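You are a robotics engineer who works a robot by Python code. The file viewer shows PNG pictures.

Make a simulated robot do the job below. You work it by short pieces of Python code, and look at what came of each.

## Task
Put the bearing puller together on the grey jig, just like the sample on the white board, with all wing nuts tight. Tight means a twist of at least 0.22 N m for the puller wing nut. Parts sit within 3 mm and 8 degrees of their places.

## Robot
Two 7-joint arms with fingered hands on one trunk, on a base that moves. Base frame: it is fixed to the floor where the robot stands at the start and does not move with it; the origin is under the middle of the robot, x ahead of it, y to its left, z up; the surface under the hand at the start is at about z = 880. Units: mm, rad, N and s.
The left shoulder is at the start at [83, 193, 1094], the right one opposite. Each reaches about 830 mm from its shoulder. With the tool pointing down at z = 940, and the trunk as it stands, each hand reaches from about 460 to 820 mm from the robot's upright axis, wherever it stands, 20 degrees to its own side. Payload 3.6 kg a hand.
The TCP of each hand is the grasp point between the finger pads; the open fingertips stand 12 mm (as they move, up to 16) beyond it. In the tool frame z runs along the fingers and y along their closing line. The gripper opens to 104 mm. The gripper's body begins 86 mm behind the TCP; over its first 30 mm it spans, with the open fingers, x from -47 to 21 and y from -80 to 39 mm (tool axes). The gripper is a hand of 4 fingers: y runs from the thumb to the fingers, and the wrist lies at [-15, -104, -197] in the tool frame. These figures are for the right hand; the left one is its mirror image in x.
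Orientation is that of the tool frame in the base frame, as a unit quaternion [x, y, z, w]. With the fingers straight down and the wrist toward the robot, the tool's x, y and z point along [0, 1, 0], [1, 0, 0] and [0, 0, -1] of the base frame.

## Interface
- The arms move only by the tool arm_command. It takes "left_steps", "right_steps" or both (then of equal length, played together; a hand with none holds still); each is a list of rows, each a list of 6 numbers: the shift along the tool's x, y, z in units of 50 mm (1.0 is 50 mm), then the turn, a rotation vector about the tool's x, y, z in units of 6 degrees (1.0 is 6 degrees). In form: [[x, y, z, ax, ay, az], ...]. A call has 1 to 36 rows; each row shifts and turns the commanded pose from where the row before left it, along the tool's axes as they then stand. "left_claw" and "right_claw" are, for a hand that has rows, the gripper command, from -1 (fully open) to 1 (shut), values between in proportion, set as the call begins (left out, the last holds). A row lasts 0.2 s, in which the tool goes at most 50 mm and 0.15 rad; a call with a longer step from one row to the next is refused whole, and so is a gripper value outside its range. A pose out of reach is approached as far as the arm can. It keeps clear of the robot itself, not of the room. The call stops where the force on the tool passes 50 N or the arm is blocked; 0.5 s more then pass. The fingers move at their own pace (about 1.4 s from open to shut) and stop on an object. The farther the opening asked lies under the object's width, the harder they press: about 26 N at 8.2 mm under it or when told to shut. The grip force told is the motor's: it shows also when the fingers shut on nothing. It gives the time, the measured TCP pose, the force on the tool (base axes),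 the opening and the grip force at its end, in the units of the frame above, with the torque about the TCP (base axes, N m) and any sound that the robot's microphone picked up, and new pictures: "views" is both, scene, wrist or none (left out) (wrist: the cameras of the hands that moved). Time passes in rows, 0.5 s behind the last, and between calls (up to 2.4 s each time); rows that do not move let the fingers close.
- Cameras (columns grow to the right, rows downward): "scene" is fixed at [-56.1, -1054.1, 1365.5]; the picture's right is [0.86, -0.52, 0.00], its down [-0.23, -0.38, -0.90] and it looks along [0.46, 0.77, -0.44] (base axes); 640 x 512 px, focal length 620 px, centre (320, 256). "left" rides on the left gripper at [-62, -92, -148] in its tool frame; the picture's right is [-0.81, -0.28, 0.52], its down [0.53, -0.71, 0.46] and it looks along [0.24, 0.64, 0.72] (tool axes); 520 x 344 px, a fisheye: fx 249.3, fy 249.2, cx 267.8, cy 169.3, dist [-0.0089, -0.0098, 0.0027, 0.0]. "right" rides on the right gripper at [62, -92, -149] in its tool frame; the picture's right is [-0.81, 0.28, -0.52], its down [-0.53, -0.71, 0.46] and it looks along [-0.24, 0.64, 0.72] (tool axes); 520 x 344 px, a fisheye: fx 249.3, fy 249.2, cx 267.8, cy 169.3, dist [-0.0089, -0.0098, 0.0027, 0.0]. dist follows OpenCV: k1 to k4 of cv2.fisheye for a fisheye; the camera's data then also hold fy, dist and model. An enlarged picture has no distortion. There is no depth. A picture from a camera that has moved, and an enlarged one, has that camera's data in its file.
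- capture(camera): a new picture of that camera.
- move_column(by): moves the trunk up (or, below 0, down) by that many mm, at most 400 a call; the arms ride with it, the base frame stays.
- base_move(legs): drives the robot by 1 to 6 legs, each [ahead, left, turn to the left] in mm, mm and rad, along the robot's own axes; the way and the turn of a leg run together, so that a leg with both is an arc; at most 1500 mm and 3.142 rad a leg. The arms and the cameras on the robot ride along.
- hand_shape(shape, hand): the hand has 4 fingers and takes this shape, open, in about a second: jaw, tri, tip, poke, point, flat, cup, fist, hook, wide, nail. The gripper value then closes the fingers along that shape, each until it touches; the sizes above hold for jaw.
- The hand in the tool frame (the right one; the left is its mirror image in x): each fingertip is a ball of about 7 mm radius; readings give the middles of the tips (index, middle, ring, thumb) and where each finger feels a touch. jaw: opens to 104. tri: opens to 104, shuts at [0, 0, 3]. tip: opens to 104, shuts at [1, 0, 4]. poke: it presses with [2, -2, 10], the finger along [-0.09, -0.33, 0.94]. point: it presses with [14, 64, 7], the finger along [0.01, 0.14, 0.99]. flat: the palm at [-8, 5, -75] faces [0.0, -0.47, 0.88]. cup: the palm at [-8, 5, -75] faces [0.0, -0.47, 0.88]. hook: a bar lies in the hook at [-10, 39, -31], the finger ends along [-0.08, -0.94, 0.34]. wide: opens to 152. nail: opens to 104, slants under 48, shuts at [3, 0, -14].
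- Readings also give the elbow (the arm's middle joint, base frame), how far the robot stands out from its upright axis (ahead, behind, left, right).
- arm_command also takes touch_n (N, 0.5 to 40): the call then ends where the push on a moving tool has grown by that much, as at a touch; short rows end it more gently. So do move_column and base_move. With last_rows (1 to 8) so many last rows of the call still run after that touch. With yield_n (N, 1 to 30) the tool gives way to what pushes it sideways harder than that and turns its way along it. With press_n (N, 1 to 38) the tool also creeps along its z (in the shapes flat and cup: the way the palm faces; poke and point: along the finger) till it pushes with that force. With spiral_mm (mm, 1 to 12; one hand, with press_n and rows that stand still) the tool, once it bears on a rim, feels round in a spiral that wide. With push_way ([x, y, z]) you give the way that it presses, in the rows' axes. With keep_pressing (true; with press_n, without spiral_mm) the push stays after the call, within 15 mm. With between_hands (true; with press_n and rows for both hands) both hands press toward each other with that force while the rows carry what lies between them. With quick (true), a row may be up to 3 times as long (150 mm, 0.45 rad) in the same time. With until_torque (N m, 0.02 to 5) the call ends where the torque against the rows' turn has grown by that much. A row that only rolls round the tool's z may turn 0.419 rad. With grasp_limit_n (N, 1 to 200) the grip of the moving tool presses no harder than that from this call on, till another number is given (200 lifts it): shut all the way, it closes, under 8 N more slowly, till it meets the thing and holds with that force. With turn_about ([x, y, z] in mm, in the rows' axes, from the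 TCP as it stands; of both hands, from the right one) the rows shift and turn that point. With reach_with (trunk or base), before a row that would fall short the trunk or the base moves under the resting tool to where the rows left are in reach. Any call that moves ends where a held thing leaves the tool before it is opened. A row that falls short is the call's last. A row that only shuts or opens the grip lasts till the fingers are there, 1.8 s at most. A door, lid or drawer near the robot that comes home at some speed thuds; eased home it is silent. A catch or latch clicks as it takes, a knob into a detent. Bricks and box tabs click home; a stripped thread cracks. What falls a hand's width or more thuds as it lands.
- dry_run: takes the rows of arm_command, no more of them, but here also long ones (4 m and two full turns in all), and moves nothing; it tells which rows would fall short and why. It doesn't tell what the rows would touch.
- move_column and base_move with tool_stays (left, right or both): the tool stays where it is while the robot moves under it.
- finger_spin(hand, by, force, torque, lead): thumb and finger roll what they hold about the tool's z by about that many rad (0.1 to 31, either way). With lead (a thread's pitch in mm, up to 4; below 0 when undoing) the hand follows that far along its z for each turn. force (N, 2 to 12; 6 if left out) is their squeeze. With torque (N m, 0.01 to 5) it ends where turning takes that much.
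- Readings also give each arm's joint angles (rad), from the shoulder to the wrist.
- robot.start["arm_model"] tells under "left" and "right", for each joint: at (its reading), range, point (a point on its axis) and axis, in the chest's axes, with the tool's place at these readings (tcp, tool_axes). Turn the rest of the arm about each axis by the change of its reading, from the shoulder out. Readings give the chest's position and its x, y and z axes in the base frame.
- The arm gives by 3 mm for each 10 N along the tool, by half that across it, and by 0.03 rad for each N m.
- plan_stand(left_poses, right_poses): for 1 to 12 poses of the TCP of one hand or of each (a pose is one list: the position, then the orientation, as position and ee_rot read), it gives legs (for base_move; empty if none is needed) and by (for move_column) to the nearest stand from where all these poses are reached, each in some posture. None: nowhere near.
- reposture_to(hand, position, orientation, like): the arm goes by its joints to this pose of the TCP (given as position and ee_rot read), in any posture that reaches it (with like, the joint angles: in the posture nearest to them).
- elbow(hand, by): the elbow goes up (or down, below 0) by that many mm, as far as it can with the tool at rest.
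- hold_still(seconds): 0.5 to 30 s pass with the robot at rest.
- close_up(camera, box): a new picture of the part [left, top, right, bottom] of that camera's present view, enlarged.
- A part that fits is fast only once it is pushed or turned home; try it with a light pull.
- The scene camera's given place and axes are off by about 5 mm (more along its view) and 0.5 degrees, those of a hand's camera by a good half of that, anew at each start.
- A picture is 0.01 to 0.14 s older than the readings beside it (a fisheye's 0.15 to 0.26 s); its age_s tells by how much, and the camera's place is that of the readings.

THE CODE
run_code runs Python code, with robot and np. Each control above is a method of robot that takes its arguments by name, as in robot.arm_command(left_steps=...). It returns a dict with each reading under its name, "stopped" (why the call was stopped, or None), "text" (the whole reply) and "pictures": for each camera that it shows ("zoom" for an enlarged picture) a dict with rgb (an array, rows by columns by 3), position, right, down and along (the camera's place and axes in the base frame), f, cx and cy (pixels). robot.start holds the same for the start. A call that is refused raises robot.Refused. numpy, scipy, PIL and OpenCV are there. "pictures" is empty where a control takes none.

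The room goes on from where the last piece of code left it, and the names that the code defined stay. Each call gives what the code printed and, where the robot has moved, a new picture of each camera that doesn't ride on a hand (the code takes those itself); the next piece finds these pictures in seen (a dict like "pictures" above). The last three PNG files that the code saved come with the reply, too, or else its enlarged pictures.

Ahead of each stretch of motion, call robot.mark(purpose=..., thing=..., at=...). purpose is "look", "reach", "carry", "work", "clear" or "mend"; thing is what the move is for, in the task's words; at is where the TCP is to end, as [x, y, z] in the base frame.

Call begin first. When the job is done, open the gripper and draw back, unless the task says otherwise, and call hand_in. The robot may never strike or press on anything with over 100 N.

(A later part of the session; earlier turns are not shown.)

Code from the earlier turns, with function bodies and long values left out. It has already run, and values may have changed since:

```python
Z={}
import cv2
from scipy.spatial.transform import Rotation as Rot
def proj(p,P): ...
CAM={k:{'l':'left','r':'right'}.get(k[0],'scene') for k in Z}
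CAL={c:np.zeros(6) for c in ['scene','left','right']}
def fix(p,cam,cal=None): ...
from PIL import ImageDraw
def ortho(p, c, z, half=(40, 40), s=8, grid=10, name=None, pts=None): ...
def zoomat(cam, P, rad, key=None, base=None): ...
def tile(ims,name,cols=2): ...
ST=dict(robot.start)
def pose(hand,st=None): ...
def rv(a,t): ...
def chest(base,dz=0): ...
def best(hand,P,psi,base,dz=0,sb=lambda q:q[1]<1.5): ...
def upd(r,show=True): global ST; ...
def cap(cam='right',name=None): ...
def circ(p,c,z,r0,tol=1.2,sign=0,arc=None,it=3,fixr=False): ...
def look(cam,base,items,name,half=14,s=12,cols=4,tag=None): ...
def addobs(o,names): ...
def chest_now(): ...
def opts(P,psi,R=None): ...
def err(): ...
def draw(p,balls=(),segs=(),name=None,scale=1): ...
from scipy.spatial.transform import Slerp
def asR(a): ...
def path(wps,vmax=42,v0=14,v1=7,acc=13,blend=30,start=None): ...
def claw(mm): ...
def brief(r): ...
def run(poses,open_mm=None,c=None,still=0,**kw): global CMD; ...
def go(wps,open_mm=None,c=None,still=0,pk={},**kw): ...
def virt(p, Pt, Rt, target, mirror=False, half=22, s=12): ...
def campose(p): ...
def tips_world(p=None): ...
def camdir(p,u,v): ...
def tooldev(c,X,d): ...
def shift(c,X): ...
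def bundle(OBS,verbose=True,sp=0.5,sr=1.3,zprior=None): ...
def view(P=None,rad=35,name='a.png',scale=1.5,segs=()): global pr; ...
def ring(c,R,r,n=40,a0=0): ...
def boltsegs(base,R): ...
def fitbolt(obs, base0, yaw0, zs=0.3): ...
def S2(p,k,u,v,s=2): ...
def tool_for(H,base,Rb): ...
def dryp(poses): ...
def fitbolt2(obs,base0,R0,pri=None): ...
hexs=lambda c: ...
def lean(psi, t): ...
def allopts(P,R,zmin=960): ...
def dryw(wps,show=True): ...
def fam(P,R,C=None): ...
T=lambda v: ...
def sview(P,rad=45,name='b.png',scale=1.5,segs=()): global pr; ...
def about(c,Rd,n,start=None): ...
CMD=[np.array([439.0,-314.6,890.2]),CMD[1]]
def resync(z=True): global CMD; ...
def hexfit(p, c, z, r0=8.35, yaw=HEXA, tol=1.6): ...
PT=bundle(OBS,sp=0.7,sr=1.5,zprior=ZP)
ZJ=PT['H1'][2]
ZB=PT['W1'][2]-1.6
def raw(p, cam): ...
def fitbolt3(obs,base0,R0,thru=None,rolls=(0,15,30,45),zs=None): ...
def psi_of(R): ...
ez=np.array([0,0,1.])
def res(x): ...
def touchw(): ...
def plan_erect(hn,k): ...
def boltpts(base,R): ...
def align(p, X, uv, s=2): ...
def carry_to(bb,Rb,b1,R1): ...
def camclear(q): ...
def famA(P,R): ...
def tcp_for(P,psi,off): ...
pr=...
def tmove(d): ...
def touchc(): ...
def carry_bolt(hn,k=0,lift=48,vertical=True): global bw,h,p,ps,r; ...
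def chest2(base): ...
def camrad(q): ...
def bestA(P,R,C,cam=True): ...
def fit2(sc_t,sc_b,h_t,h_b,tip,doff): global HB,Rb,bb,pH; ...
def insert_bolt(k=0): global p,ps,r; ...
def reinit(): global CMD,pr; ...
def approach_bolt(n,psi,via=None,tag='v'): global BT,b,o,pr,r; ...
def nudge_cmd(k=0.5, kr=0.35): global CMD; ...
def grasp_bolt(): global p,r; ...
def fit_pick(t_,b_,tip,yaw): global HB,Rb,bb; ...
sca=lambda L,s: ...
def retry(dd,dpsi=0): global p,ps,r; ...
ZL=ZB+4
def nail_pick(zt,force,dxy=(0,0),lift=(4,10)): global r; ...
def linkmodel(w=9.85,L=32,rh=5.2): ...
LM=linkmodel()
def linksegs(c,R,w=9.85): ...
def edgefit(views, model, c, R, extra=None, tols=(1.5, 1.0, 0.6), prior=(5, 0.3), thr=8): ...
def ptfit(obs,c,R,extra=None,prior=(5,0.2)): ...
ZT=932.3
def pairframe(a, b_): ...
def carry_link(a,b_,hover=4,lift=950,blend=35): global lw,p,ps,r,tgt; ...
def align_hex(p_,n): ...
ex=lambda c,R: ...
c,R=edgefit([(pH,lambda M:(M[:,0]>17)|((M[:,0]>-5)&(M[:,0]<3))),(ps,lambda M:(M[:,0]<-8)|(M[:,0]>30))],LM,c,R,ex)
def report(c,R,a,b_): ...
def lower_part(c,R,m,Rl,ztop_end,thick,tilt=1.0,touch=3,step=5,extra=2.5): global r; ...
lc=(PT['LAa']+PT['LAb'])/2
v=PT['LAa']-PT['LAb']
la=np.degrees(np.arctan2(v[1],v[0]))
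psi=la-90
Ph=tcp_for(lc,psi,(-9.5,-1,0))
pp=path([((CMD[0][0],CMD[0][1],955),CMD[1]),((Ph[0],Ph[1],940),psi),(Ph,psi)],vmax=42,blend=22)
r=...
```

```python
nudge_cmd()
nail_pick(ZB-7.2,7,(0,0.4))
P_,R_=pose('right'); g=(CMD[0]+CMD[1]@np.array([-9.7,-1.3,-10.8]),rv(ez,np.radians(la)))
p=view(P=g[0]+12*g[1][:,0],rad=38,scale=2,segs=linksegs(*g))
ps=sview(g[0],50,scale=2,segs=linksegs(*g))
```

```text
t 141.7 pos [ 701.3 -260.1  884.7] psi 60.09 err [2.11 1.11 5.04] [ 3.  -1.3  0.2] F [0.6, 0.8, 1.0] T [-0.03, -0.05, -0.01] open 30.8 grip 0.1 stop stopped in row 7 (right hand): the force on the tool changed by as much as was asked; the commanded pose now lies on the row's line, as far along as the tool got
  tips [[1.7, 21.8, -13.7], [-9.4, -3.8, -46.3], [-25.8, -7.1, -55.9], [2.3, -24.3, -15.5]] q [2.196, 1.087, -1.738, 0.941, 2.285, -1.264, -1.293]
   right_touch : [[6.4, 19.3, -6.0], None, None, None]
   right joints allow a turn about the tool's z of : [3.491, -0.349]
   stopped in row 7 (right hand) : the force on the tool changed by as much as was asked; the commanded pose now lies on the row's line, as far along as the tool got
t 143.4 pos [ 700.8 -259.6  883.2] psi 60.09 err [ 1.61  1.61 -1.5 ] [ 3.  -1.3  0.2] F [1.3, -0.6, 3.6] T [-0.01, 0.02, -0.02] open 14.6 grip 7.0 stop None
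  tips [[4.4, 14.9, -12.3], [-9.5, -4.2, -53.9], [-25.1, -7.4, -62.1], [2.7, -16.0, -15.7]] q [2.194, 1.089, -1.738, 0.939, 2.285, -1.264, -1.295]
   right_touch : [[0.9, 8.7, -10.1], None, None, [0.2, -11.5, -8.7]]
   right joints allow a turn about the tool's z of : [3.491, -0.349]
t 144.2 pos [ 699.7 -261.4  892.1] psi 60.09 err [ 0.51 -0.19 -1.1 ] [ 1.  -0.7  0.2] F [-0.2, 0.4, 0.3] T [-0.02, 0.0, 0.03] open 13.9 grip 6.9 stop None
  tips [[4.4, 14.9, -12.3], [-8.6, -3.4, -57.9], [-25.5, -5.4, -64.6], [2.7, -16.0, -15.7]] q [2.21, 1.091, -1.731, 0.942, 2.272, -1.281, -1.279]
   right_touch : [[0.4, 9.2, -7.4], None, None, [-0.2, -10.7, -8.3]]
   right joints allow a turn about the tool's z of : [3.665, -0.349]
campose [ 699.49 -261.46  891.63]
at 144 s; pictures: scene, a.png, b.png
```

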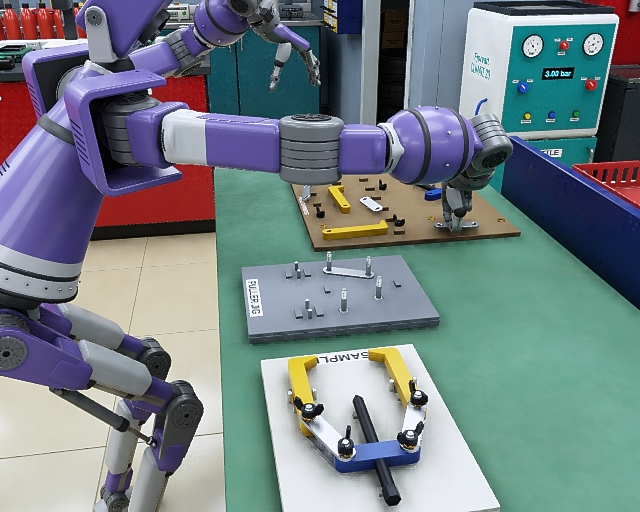

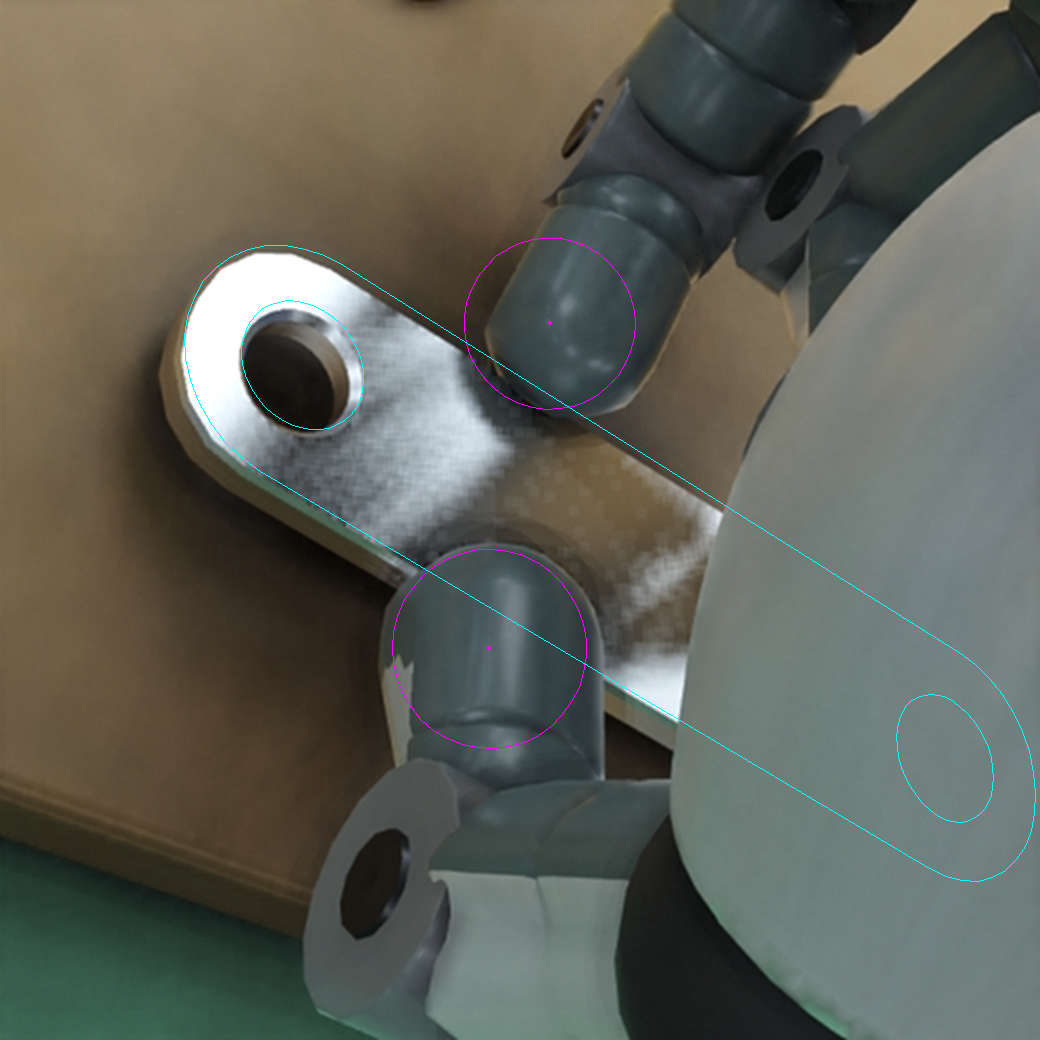

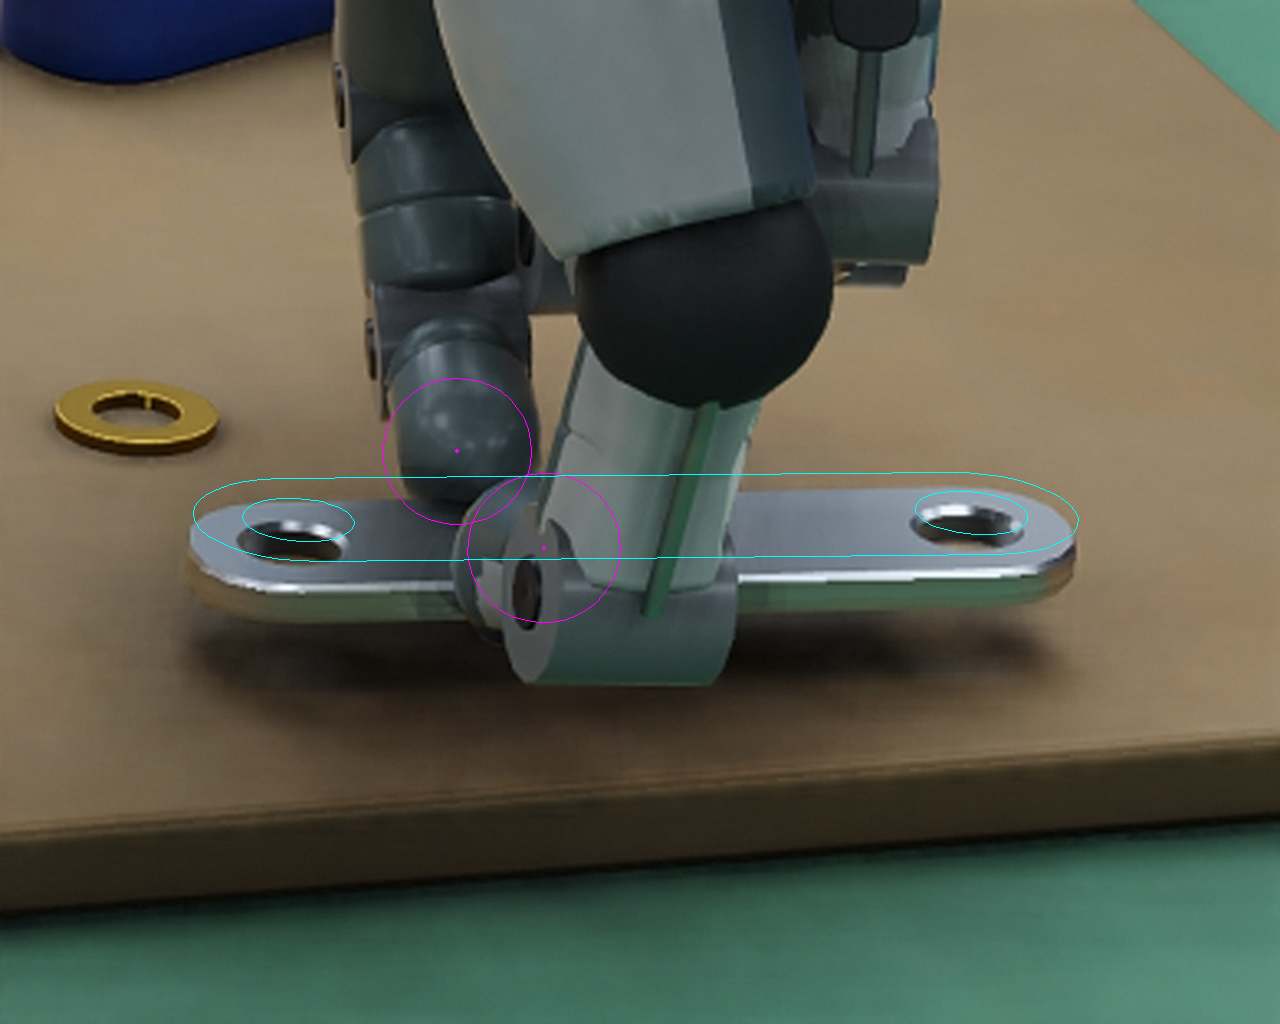

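```python
P_,R_=campose(pr); tc=P_+R_@touchc()
ex=lambda c,R:[(R.T@(tc-c))[1]/0.5,((R.T@(tc-c))[2]+2.5)/1.0]
c,R=ptfit([S2(p,(32,0,0),302,372),S2(ps,(-32,0,0),965,527),S2(ps,(32,0,0),294,543)],*g,ex)
c,R=edgefit([(p,lambda M:(M[:,0]>17)|((M[:,0]>-5)&(M[:,0]<3))),(ps,lambda M:(M[:,0]<-14)|(M[:,0]>22))],LM,c,R,ex)
HL=(R_.T@(c-P_),R_.T@R); print(HL)
nudge_cmd(0.7)
carry_link('H4','H3',hover=6,lift=953)
```

```text
fit [ 707.46 -266.23  901.64] yaw 149.92 pitch -0.8 roll 0.3 med 0.07 [42, 92]
(array([ -9.27,  -0.13, -10.02]), array([[ 1.  ,  0.  ,  0.02],
       [ 0.  , -1.  ,  0.01],
       [ 0.02, -0.01, -1.  ]]))
psi 93.69224731627492 [ 0.02  0.01 -1.  ]
dry: 14 every row is in reach
t 147.4 pos [ 387.6 -408.   931. ] psi 93.78 err [ 0.6   0.78 -1.42] [-1.6  0.3  1.6] F [-0.2, -0.2, 0.0] T [0.03, 0.0, -0.01] open 13.5 grip 7.0 stop None
  tips [[4.4, 14.9, -12.3], [-9.0, -1.5, -58.6], [-24.9, -4.4, -66.1], [2.7, -16.0, -15.7]] q [2.217, 1.78, -1.518, 1.257, 2.11, -2.004, -1.955]
   left_mean force : [-0.18, -0.29, 0.12]
   right_mean force : [-0.16, -0.11, -0.78]
   right_touch : [[1.3, 9.4, -7.8], None, None, [-0.4, -11.1, -8.0]]
   right joints allow a turn about the tool's z of : [5.411, -0.175]
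camrad 49.32804704050483
campose [ 386.72 -408.97  932.13]
at 147 s; pictures: scene, b.png, a.png
```

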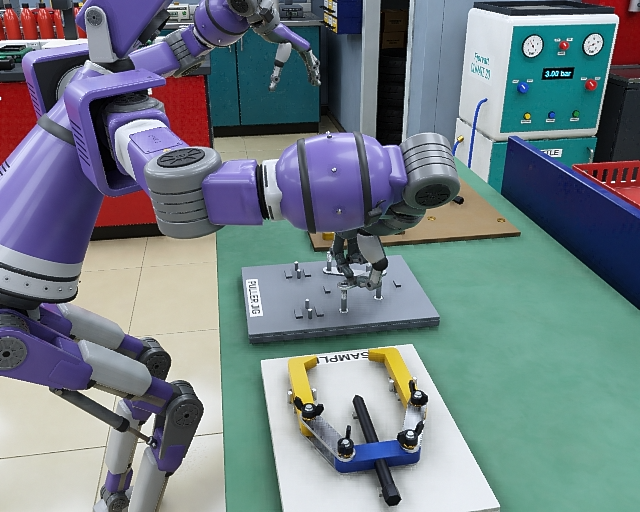

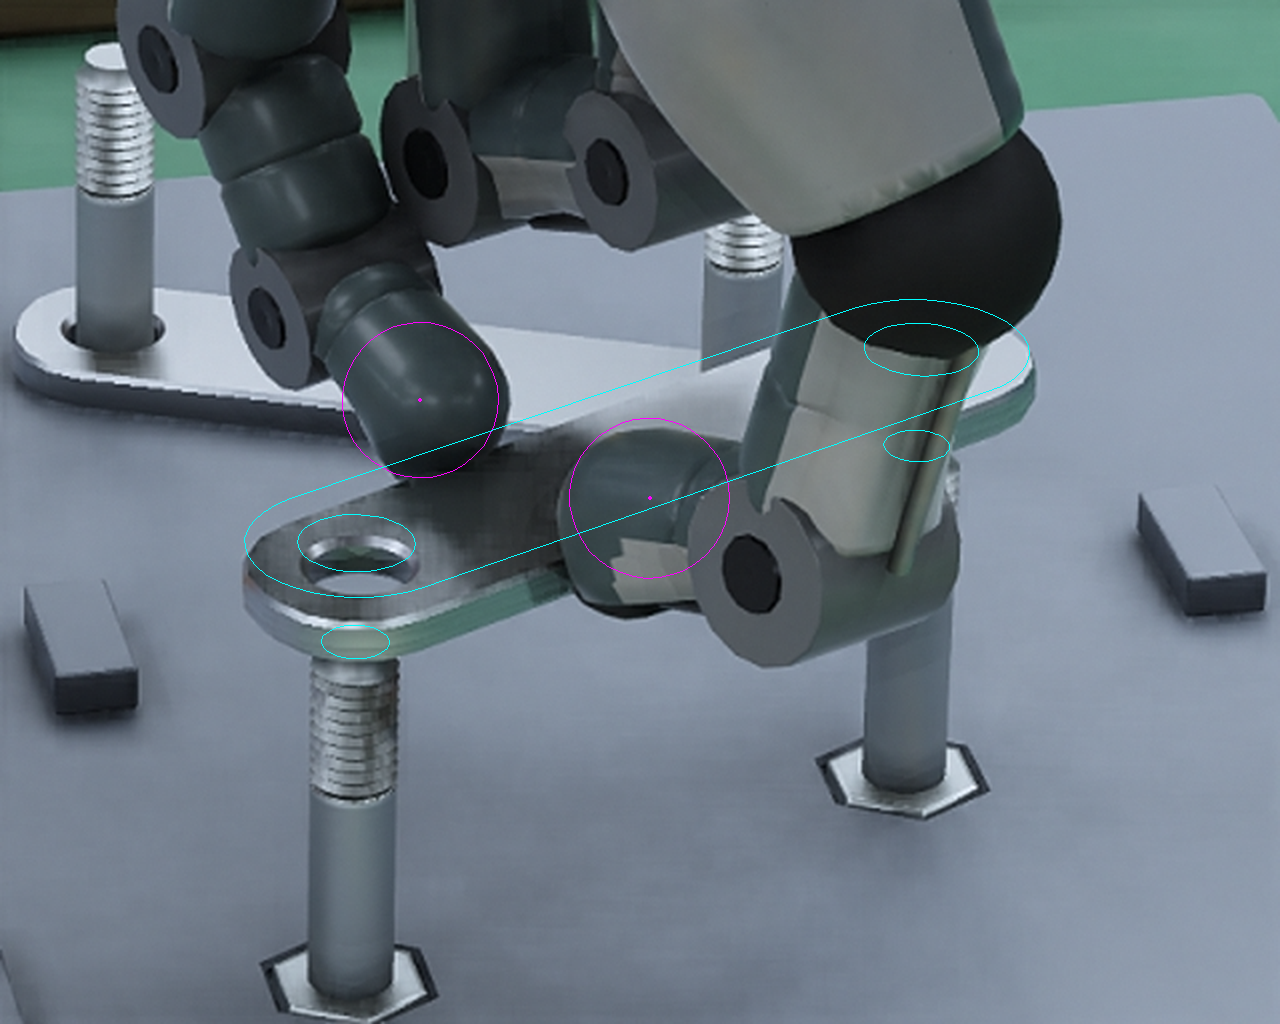

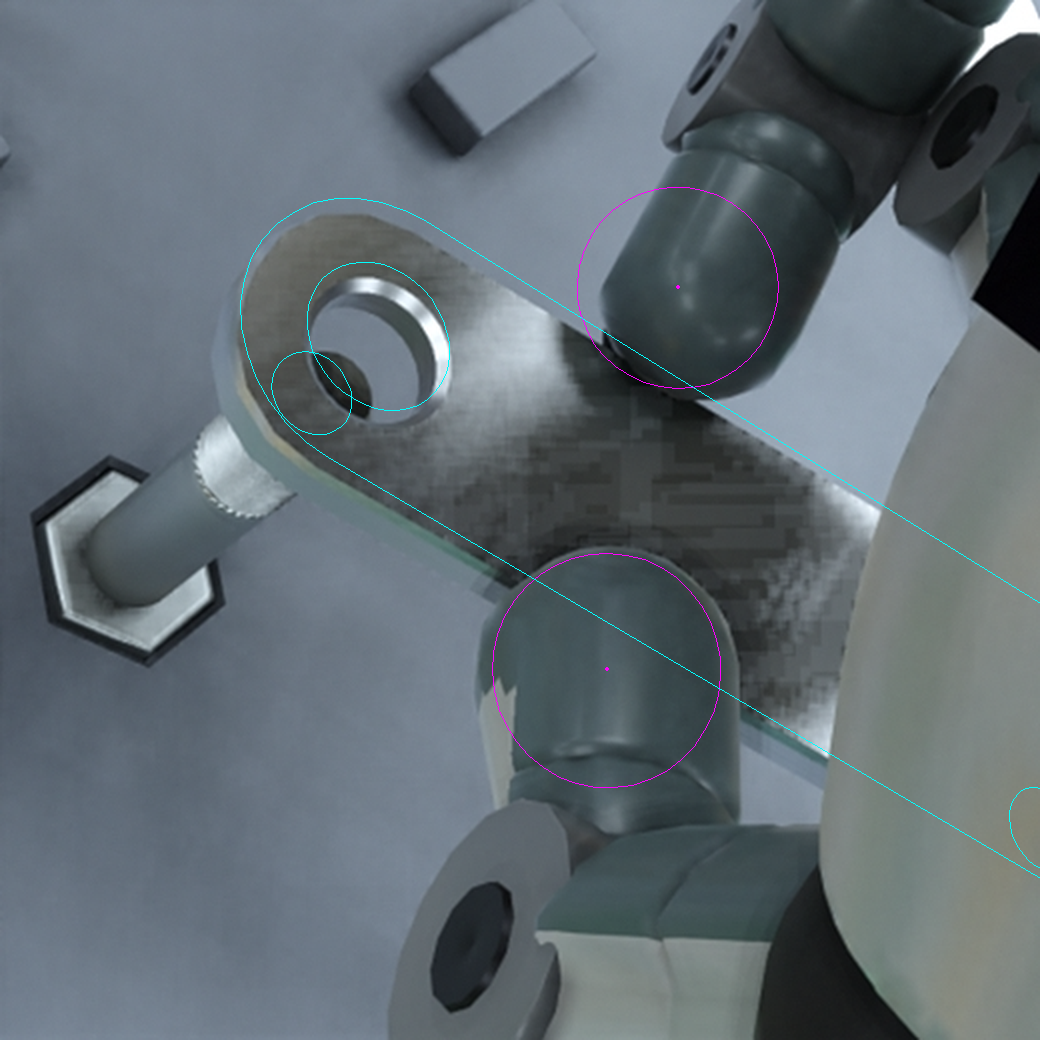

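```python
pH,e=align_hex(p,'H4'); P_,R_=campose(pr); tc=P_+e+R_@touchc()
ex=lambda c,R:[(R.T@(tc-c))[1]/0.5,((R.T@(tc-c))[2]+2.5)/1.5]
c,R=ptfit([S2(pH,(32,0,0),381,350),S2(ps,(32,0,0),359,564)],*lw,ex,prior=(5,0.02))
c,R=edgefit([(pH,lambda M:(M[:,0]>17)|((M[:,0]>-5)&(M[:,0]<3))),(ps,lambda M:(M[:,0]>20)|((M[:,0]<-2)&(M[:,0]>-18)&(M[:,1]<0))|((M[:,0]<-32)&(M[:,1]>3)&(np.hypot(M[:,0]+32,M[:,1])>8)))],LM,c,R,ex)
report(c,R,'H4','H3')
ts=[ring(PT[n]*[1,1,0]+[0,0,ZT],np.eye(3),3) for n in ('H3','H4')]
draw(pH,segs=linksegs(c,R)+ts+hexs(PT['H4']),name='a.png',scale=1.5); draw(ps,segs=linksegs(c,R),name='b.png',scale=1.5)
print(R_.T@(c-P_-e))
```

```text
hex [0.9  0.68 0.02] (np.float64(7.460344184805984), np.float64(8.52175129972623), 0.017320110227457164)
fit [ 396.39 -408.76  940.96] yaw -176.26 pitch -1.0 roll -0.0 med 0.07 [57, 58]
H4 hole bottom - tip [ 0.02 -0.46  4.08]
H3 hole bottom - tip [ 0.07 -0.27  5.23]
[-10.36   0.02  -9.42]
at 147 s; pictures: a.png, b.png
```

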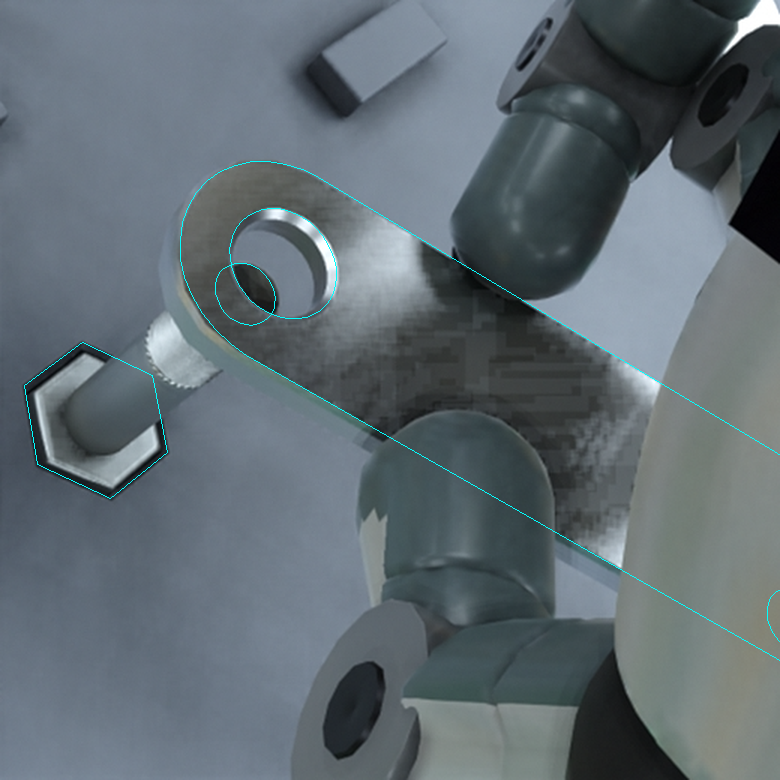

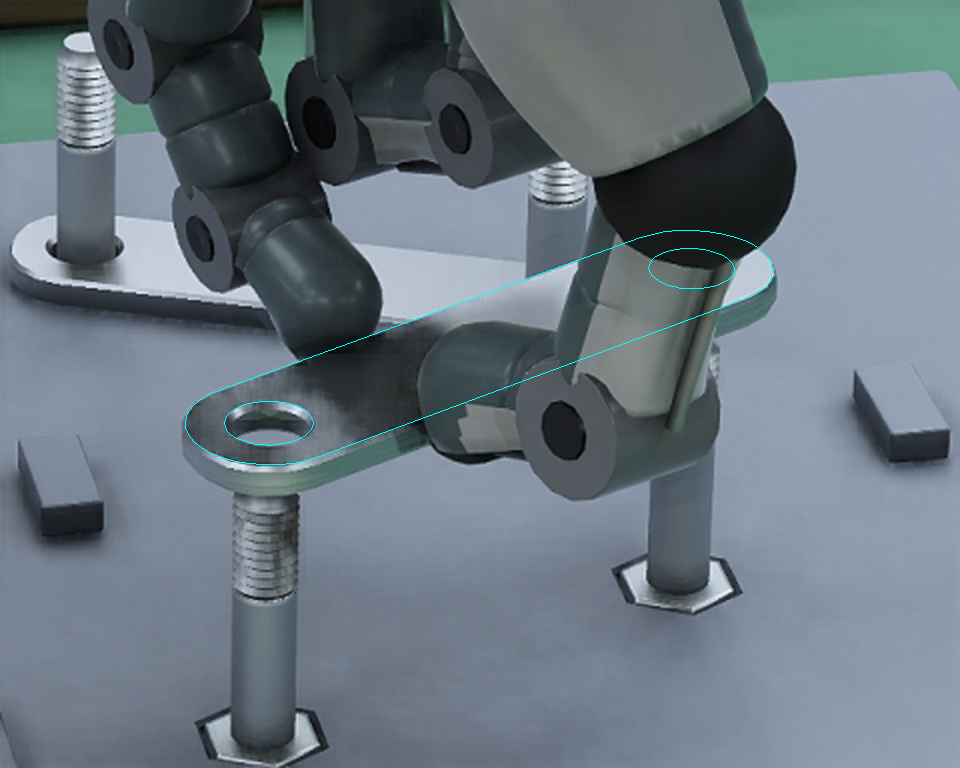

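```python
lower_part(c,R,*tgt,ZJ+4,4,tilt=0.5)
ps=sview(tgt[0]+[0,0,912],46,scale=1.3)
```

```text
dry: 13 every row is in reach
t 150.7 pos [ 388.8 -407.9  892.3] psi 93.78 err [1.85 0.49 1.65] [-0.8 -8.7  4.4] F [1.3, -0.7, -0.1] T [-0.01, 0.01, 0.02] open 15.1 grip 7.5 stop stopped in row 13 (right hand): the force on the tool changed by as much as was asked; the commanded pose now lies on the row's line, as far along as the tool got
  tips [[3.0, 14.3, -13.8], [-9.0, -1.5, -58.6], [-24.9, -4.4, -66.1], [2.3, -17.0, -14.3]] q [2.164, 1.789, -1.616, 1.267, 2.138, -1.885, -2.032]
   right_touch : [[-1.1, 8.5, -9.1], None, None, [0.4, -10.8, -7.7]]
   right joints allow a turn about the tool's z of : [4.538, -0.349]
   stopped in row 13 (right hand) : the force on the tool changed by as much as was asked; the commanded pose now lies on the row's line, as far along as the tool got
left to go -0.8546247245833456
campose [ 386.73 -407.84  891.5 ]
at 151 s; pictures: scene, b.png
```

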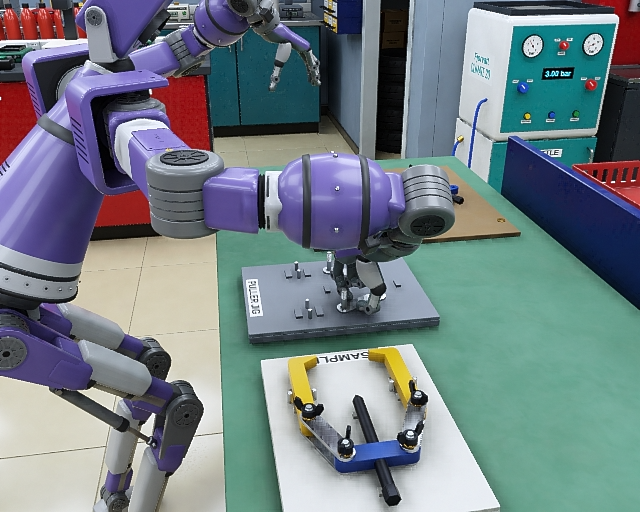

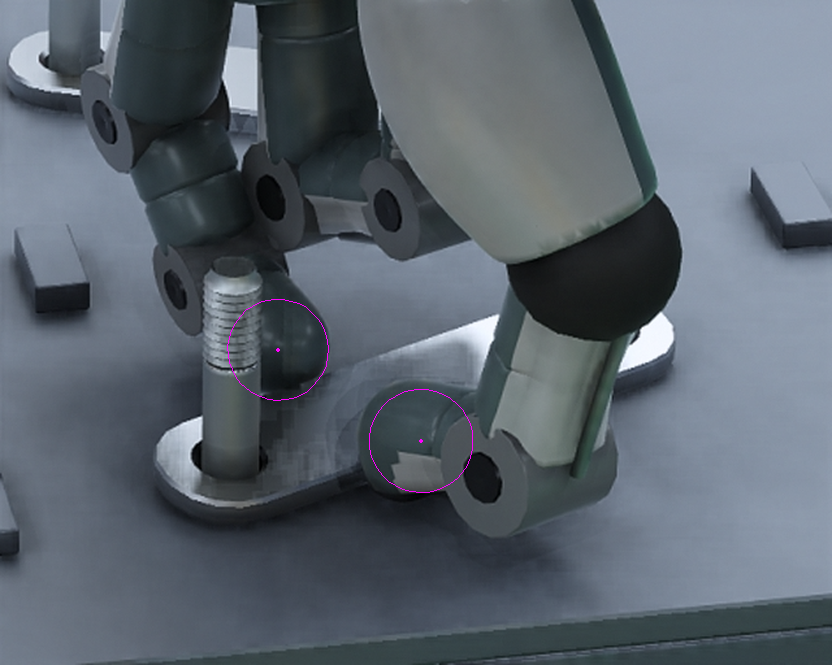

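```python
from PIL import Image
ps=cap('scene','s0.png')
z=zoomat('scene',np.array([380,-600,910.]),110,'samp','z')
z=zoomat('scene',np.array([560,-120,900.]),130,'parts','z')
print(ST.keys())
```

```text
Traceback (most recent call last):
  File "code101", line 3, in <module>
    z=zoomat('scene',np.array([380,-600,910.]),110,'samp','z')
  File "code10", line 26, in zoomat
    b=fix(base,cam); uv=proj(b,P); dist=np.linalg.norm(np.array(P)-b['position'])
  File "code9", line 35, in fix
    c=(cal or CAL)[cam]; R=camR(p); q=dict(p)
                           ~~~~^^^
  File "code6", line 6, in camR
    R=np.array([p['right'],p['down'],p['along']],float).T
                ~^^^^^^^^^
TypeError: string indices must be integers, not 'str'
at 151 s; pictures: s0.png
```

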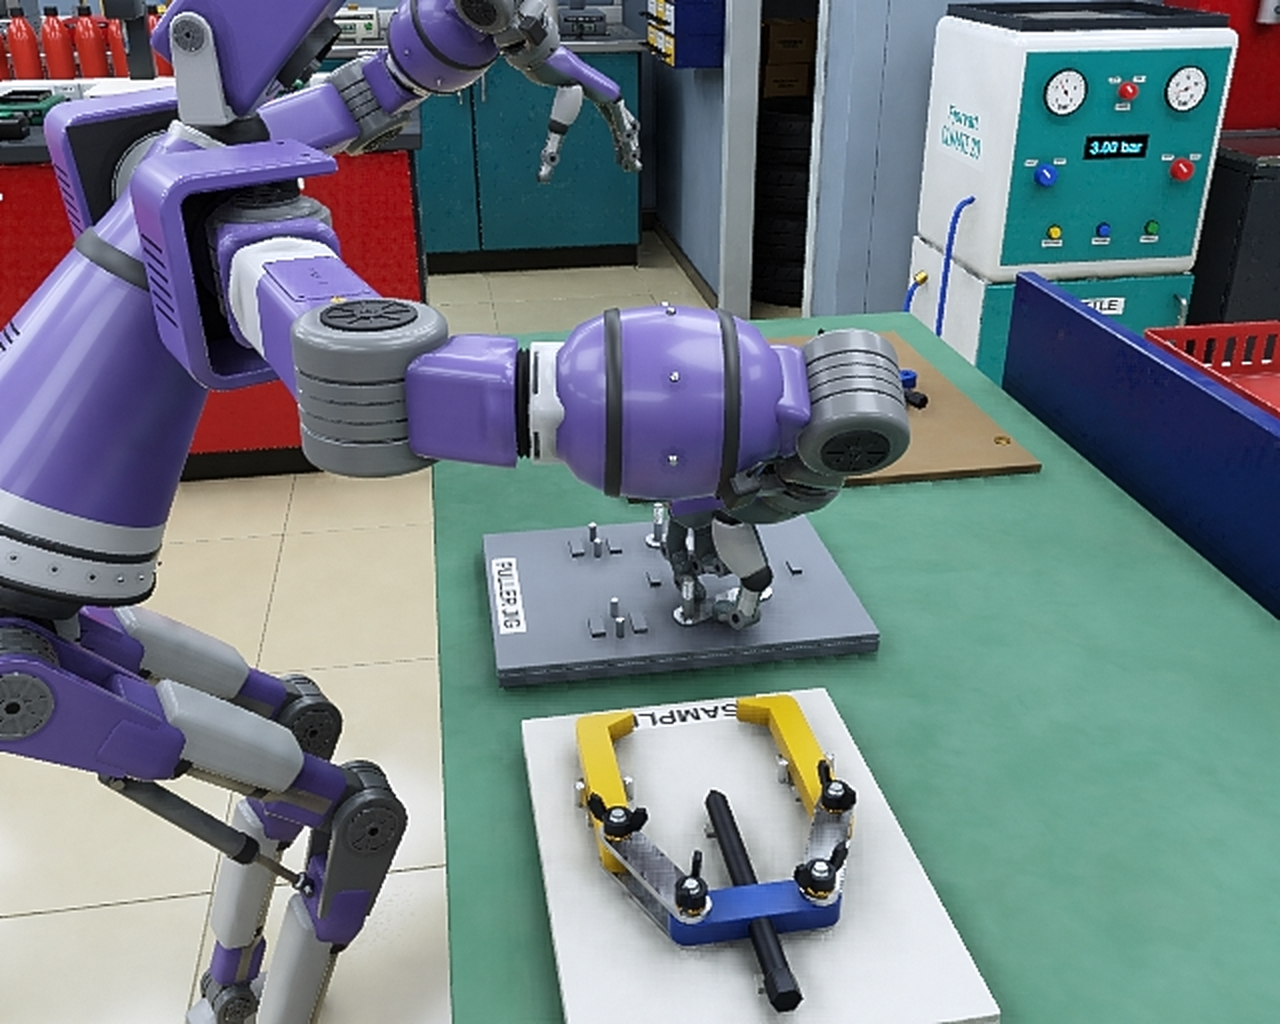

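```python
for k in ['l1','l2','l3','l4','l5','r1','r2','r3','r4','r5','l0','s0','p1','p2','p3','p4','j1','s1','s2','s3']:
    print(k,CAM.get(k),Z[k]['rgb'].shape,np.round(Z[k]['position']),np.round(Z[k]['along'],2),round(Z[k]['f']))
sc_=cap('scene')
z=zoomat('scene',np.array([400,-610,910.]),110,base=sc_); draw(z,name='a.png',scale=1.5)
pl=cap('left','b.png')
```

```text
l1 left (520, 520, 3) [ 440.    5. 1231.] [ 0.65  0.24 -0.72] 1100
l2 left (520, 520, 3) [ 440.    5. 1231.] [ 0.65  0.24 -0.72] 686
l3 left (520, 520, 3) [ 440.    5. 1231.] [ 0.65  0.24 -0.72] 443
l4 left (520, 520, 3) [ 440.    5. 1231.] [ 0.65  0.24 -0.72] 857
l5 left (520, 520, 3) [ 440.    5. 1231.] [ 0.65  0.24 -0.72] 627
r1 right (520, 520, 3) [ 277. -281. 1263.] [ 0.64 -0.24 -0.72] 1058
r2 right (520, 520, 3) [ 277. -281. 1263.] [ 0.64 -0.24 -0.72] 774
r3 right (520, 520, 3) [ 277. -281. 1263.] [ 0.64 -0.24 -0.72] 484
r4 right (520, 520, 3) [ 277. -281. 1263.] [ 0.64 -0.24 -0.72] 837
r5 right (520, 520, 3) [ 277. -281. 1263.] [ 0.64 -0.24 -0.72] 834
l0 left (520, 520, 3) [ 440.    5. 1231.] [ 0.65  0.24 -0.72] 180
s0 scene (512, 640, 3) [  -56. -1054.  1366.] [ 0.46  0.77 -0.44] 1743
p1 scene (512, 640, 3) [  -56. -1054.  1366.] [ 0.46  0.77 -0.44] 3605
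p2 scene (512, 640, 3) [  -56. -1054.  1366.] [ 0.46  0.77 -0.44] 3605
p3 scene (512, 640, 3) [  -56. -1054.  1366.] [ 0.46  0.77 -0.44] 3605
p4 scene (512, 640, 3) [  -56. -1054.  1366.] [ 0.46  0.77 -0.44] 3448
j1 scene (512, 640, 3) [  -56. -1054.  1366.] [ 0.46  0.77 -0.44] 3050
s1 scene (512, 640, 3) [  -56. -1054.  1366.] [ 0.46  0.77 -0.44] 4406
s2 scene (512, 640, 3) [  -56. -1054.  1366.] [ 0.46  0.77 -0.44] 4957
s3 scene (512, 640, 3) [  -56. -1054.  1366.] [ 0.46  0.77 -0.44] 3605
at 151 s; pictures: a.png, b.png
```

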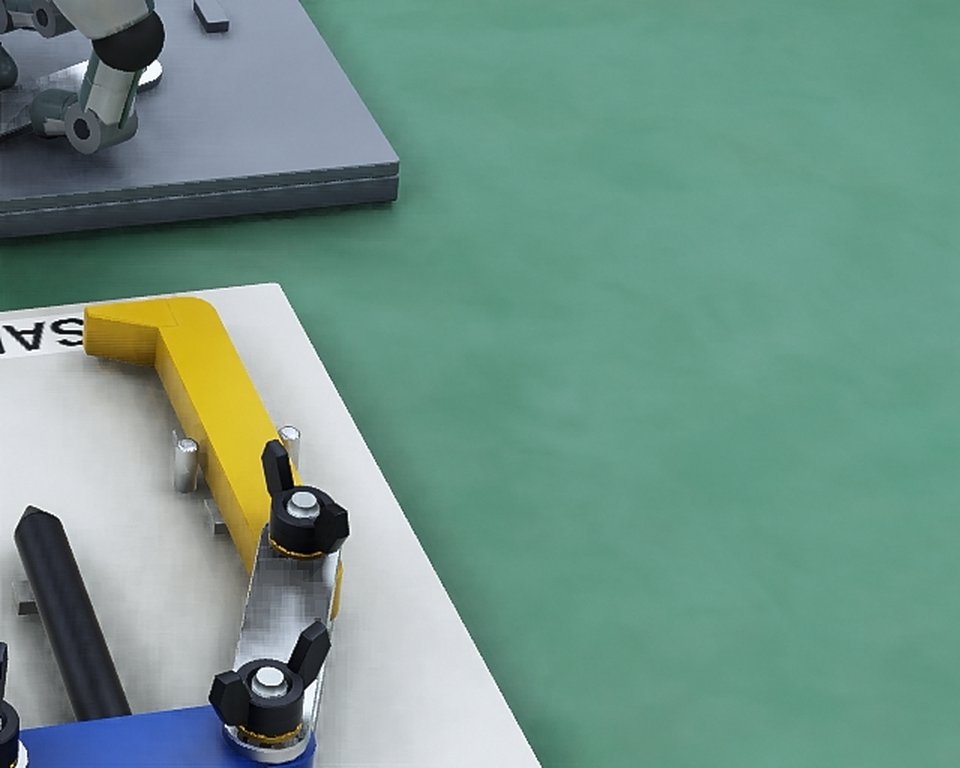

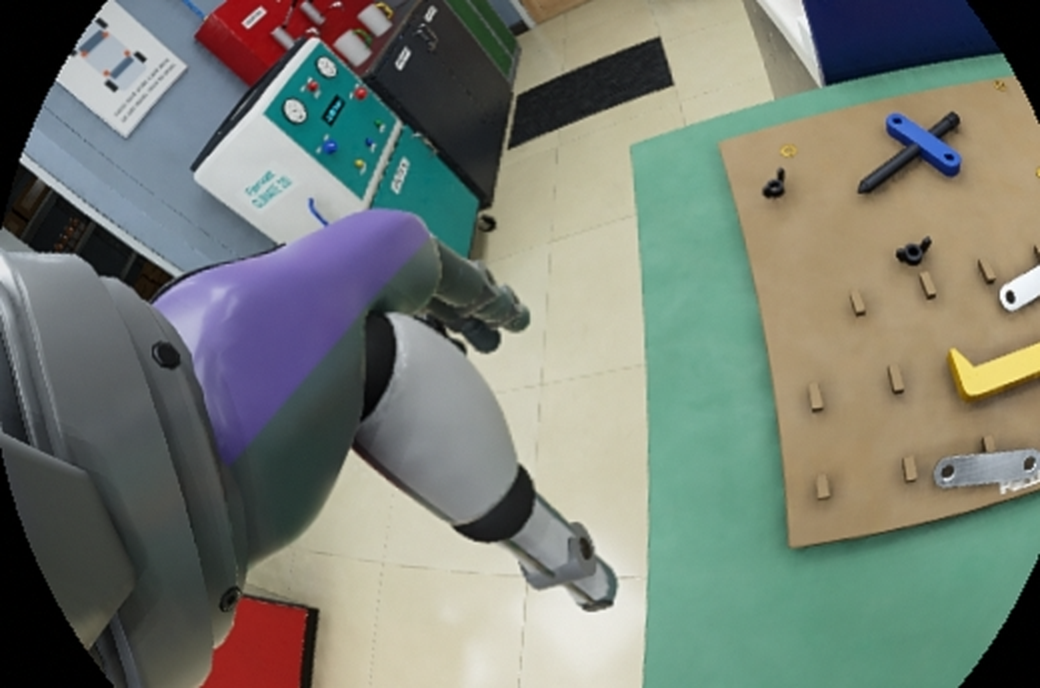

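```python
print(CAL)
p=fix(Z['r3'],'right'); ortho(p,(650,-90),904.8,(200,200),2.5,20,name='a.png')
p=fix(Z['l3'],'left'); draw(p,name='b.png',scale=2)
p=fix(Z['r3'],'right'); draw(p,name='c.png',scale=2)
```

```text
{'scene': array([-0.32, -0.22,  3.24, -2.96, -5.82,  2.44]), 'left': array([ 0.52,  0.23,  1.19,  4.64, -0.01, -0.53]), 'right': array([-3.25, -0.82, -0.99,  1.13,  1.82, -1.41])}
at 151 s; pictures: a.png, b.png, c.png
```

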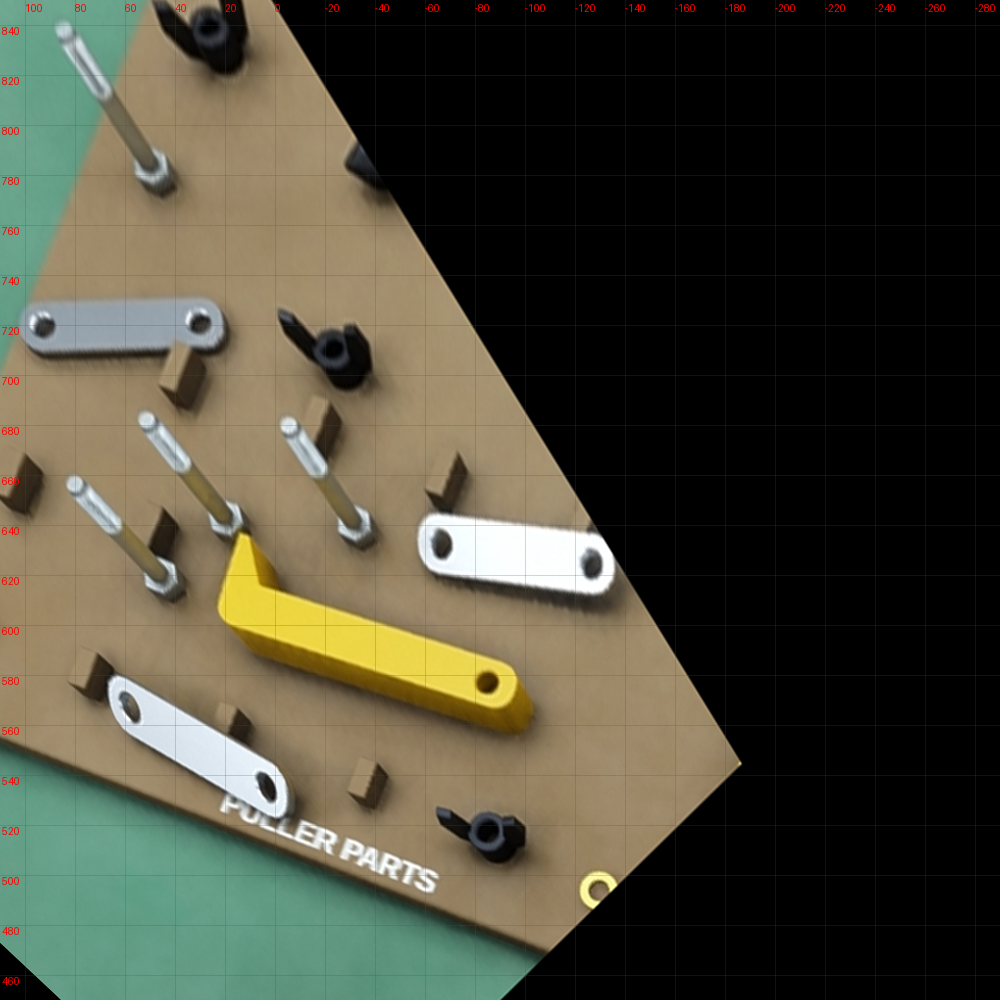

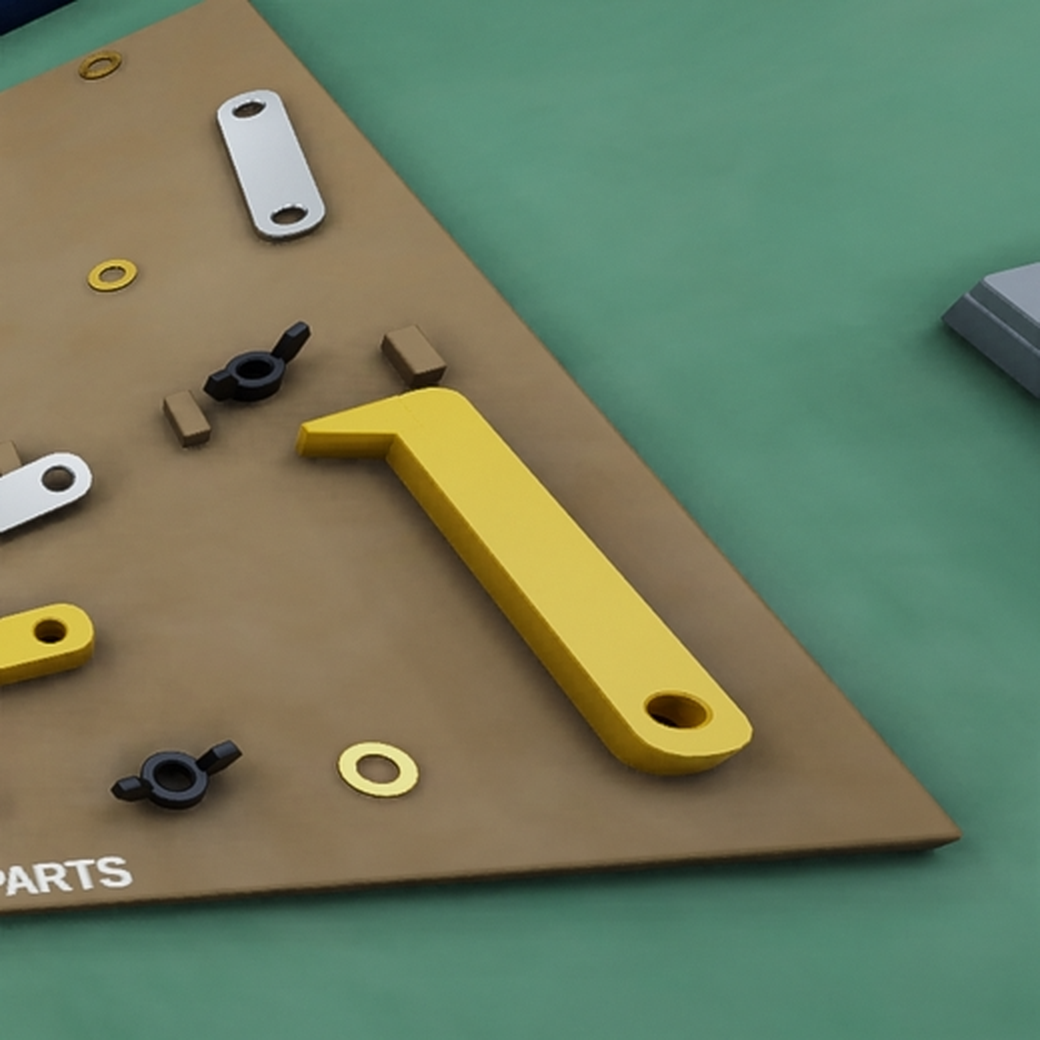

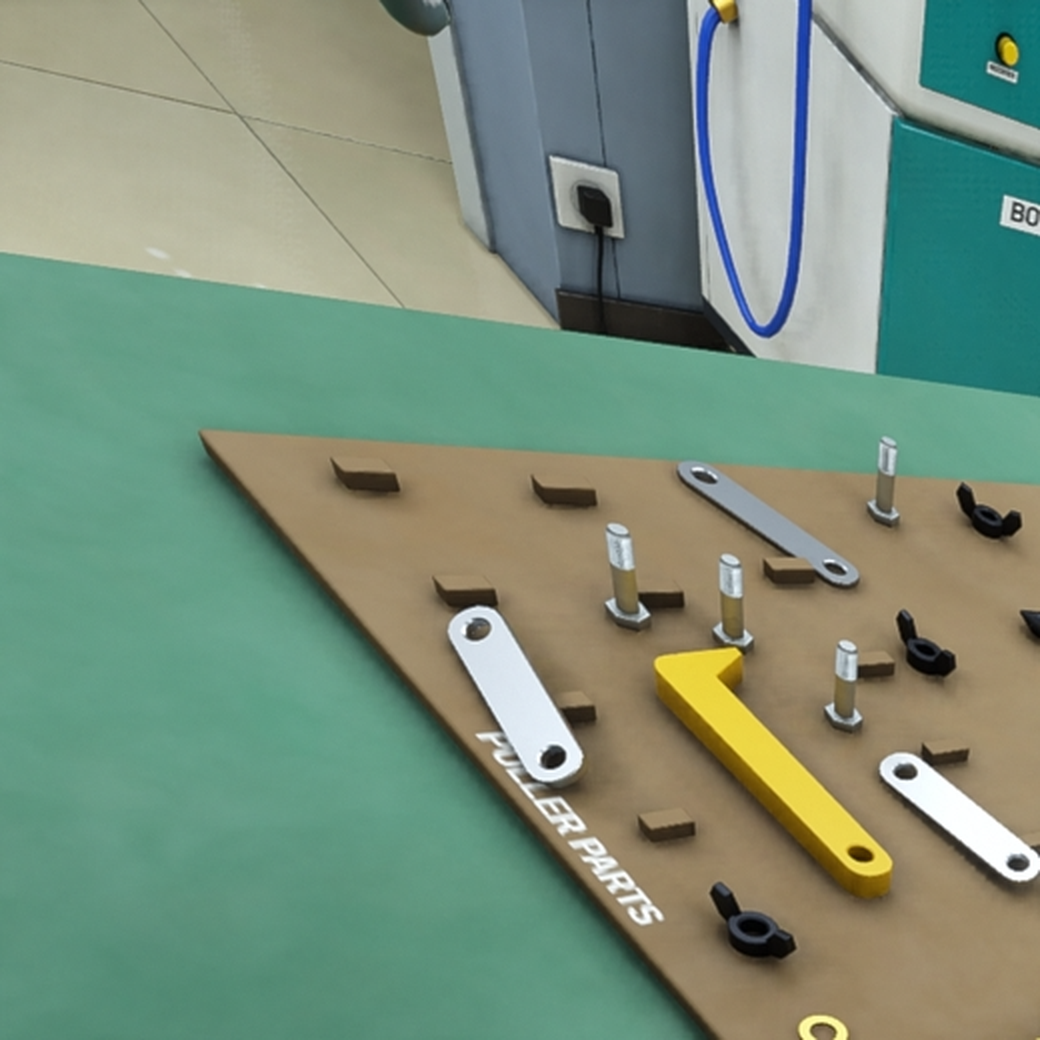

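```python
def orthoL(p,c,R,x0,x1,y0,y1,s=8,grid=10,name=None,segs=()):
    # picture in the part's own axes: x to the right, y up
    W,H=int((x1-x0)*s),int((y1-y0)*s); ii,jj=np.mgrid[0:H,0:W]
    L=np.stack([x0+jj/s,y1-ii/s,0*ii],-1); uv=proj(p,np.array(c)+L@R.T).astype(np.float32)
    I=Image.fromarray(cv2.remap(np.ascontiguousarray(p['rgb']),uv[...,0],uv[...,1],cv2.INTER_CUBIC)); D=ImageDraw.Draw(I,'RGBA')
    if grid:
        for x in np.arange(np.ceil(x0/grid)*grid,x1,grid): D.line([((x-x0)*s,0),((x-x0)*s,H)],fill=(255,0,0,60)); D.text(((x-x0)*s+1,2),'%d'%x,fill=(255,0,0,255))
        for y in np.arange(np.ceil(y0/grid)*grid,y1,grid): D.line([(0,(y1-y)*s),(W,(y1-y)*s)],fill=(255,0,0,60)); D.text((2,(y1-y)*s),'%d'%y,fill=(255,0,0,255))
    for sg in segs:
        q=(np.array(sg)-c)@R; D.line([((a-x0)*s,(y1-b)*s) for a,b,_ in q],fill=(0,255,255,200))
    if name: I.save(name)
    return I
i1=orthoL(fix(Z['l3'],'left'),PT['JA'],rv(ez,np.radians(-18.4)),-20,125,-20,45)
i2=orthoL(fix(Z['r3'],'right'),PT['JB'],rv(ez,np.radians(72.6)),-20,125,-45,20)
tile([i1,i2],'a.png',1)
```

```text
at 151 s; pictures: a.png
```

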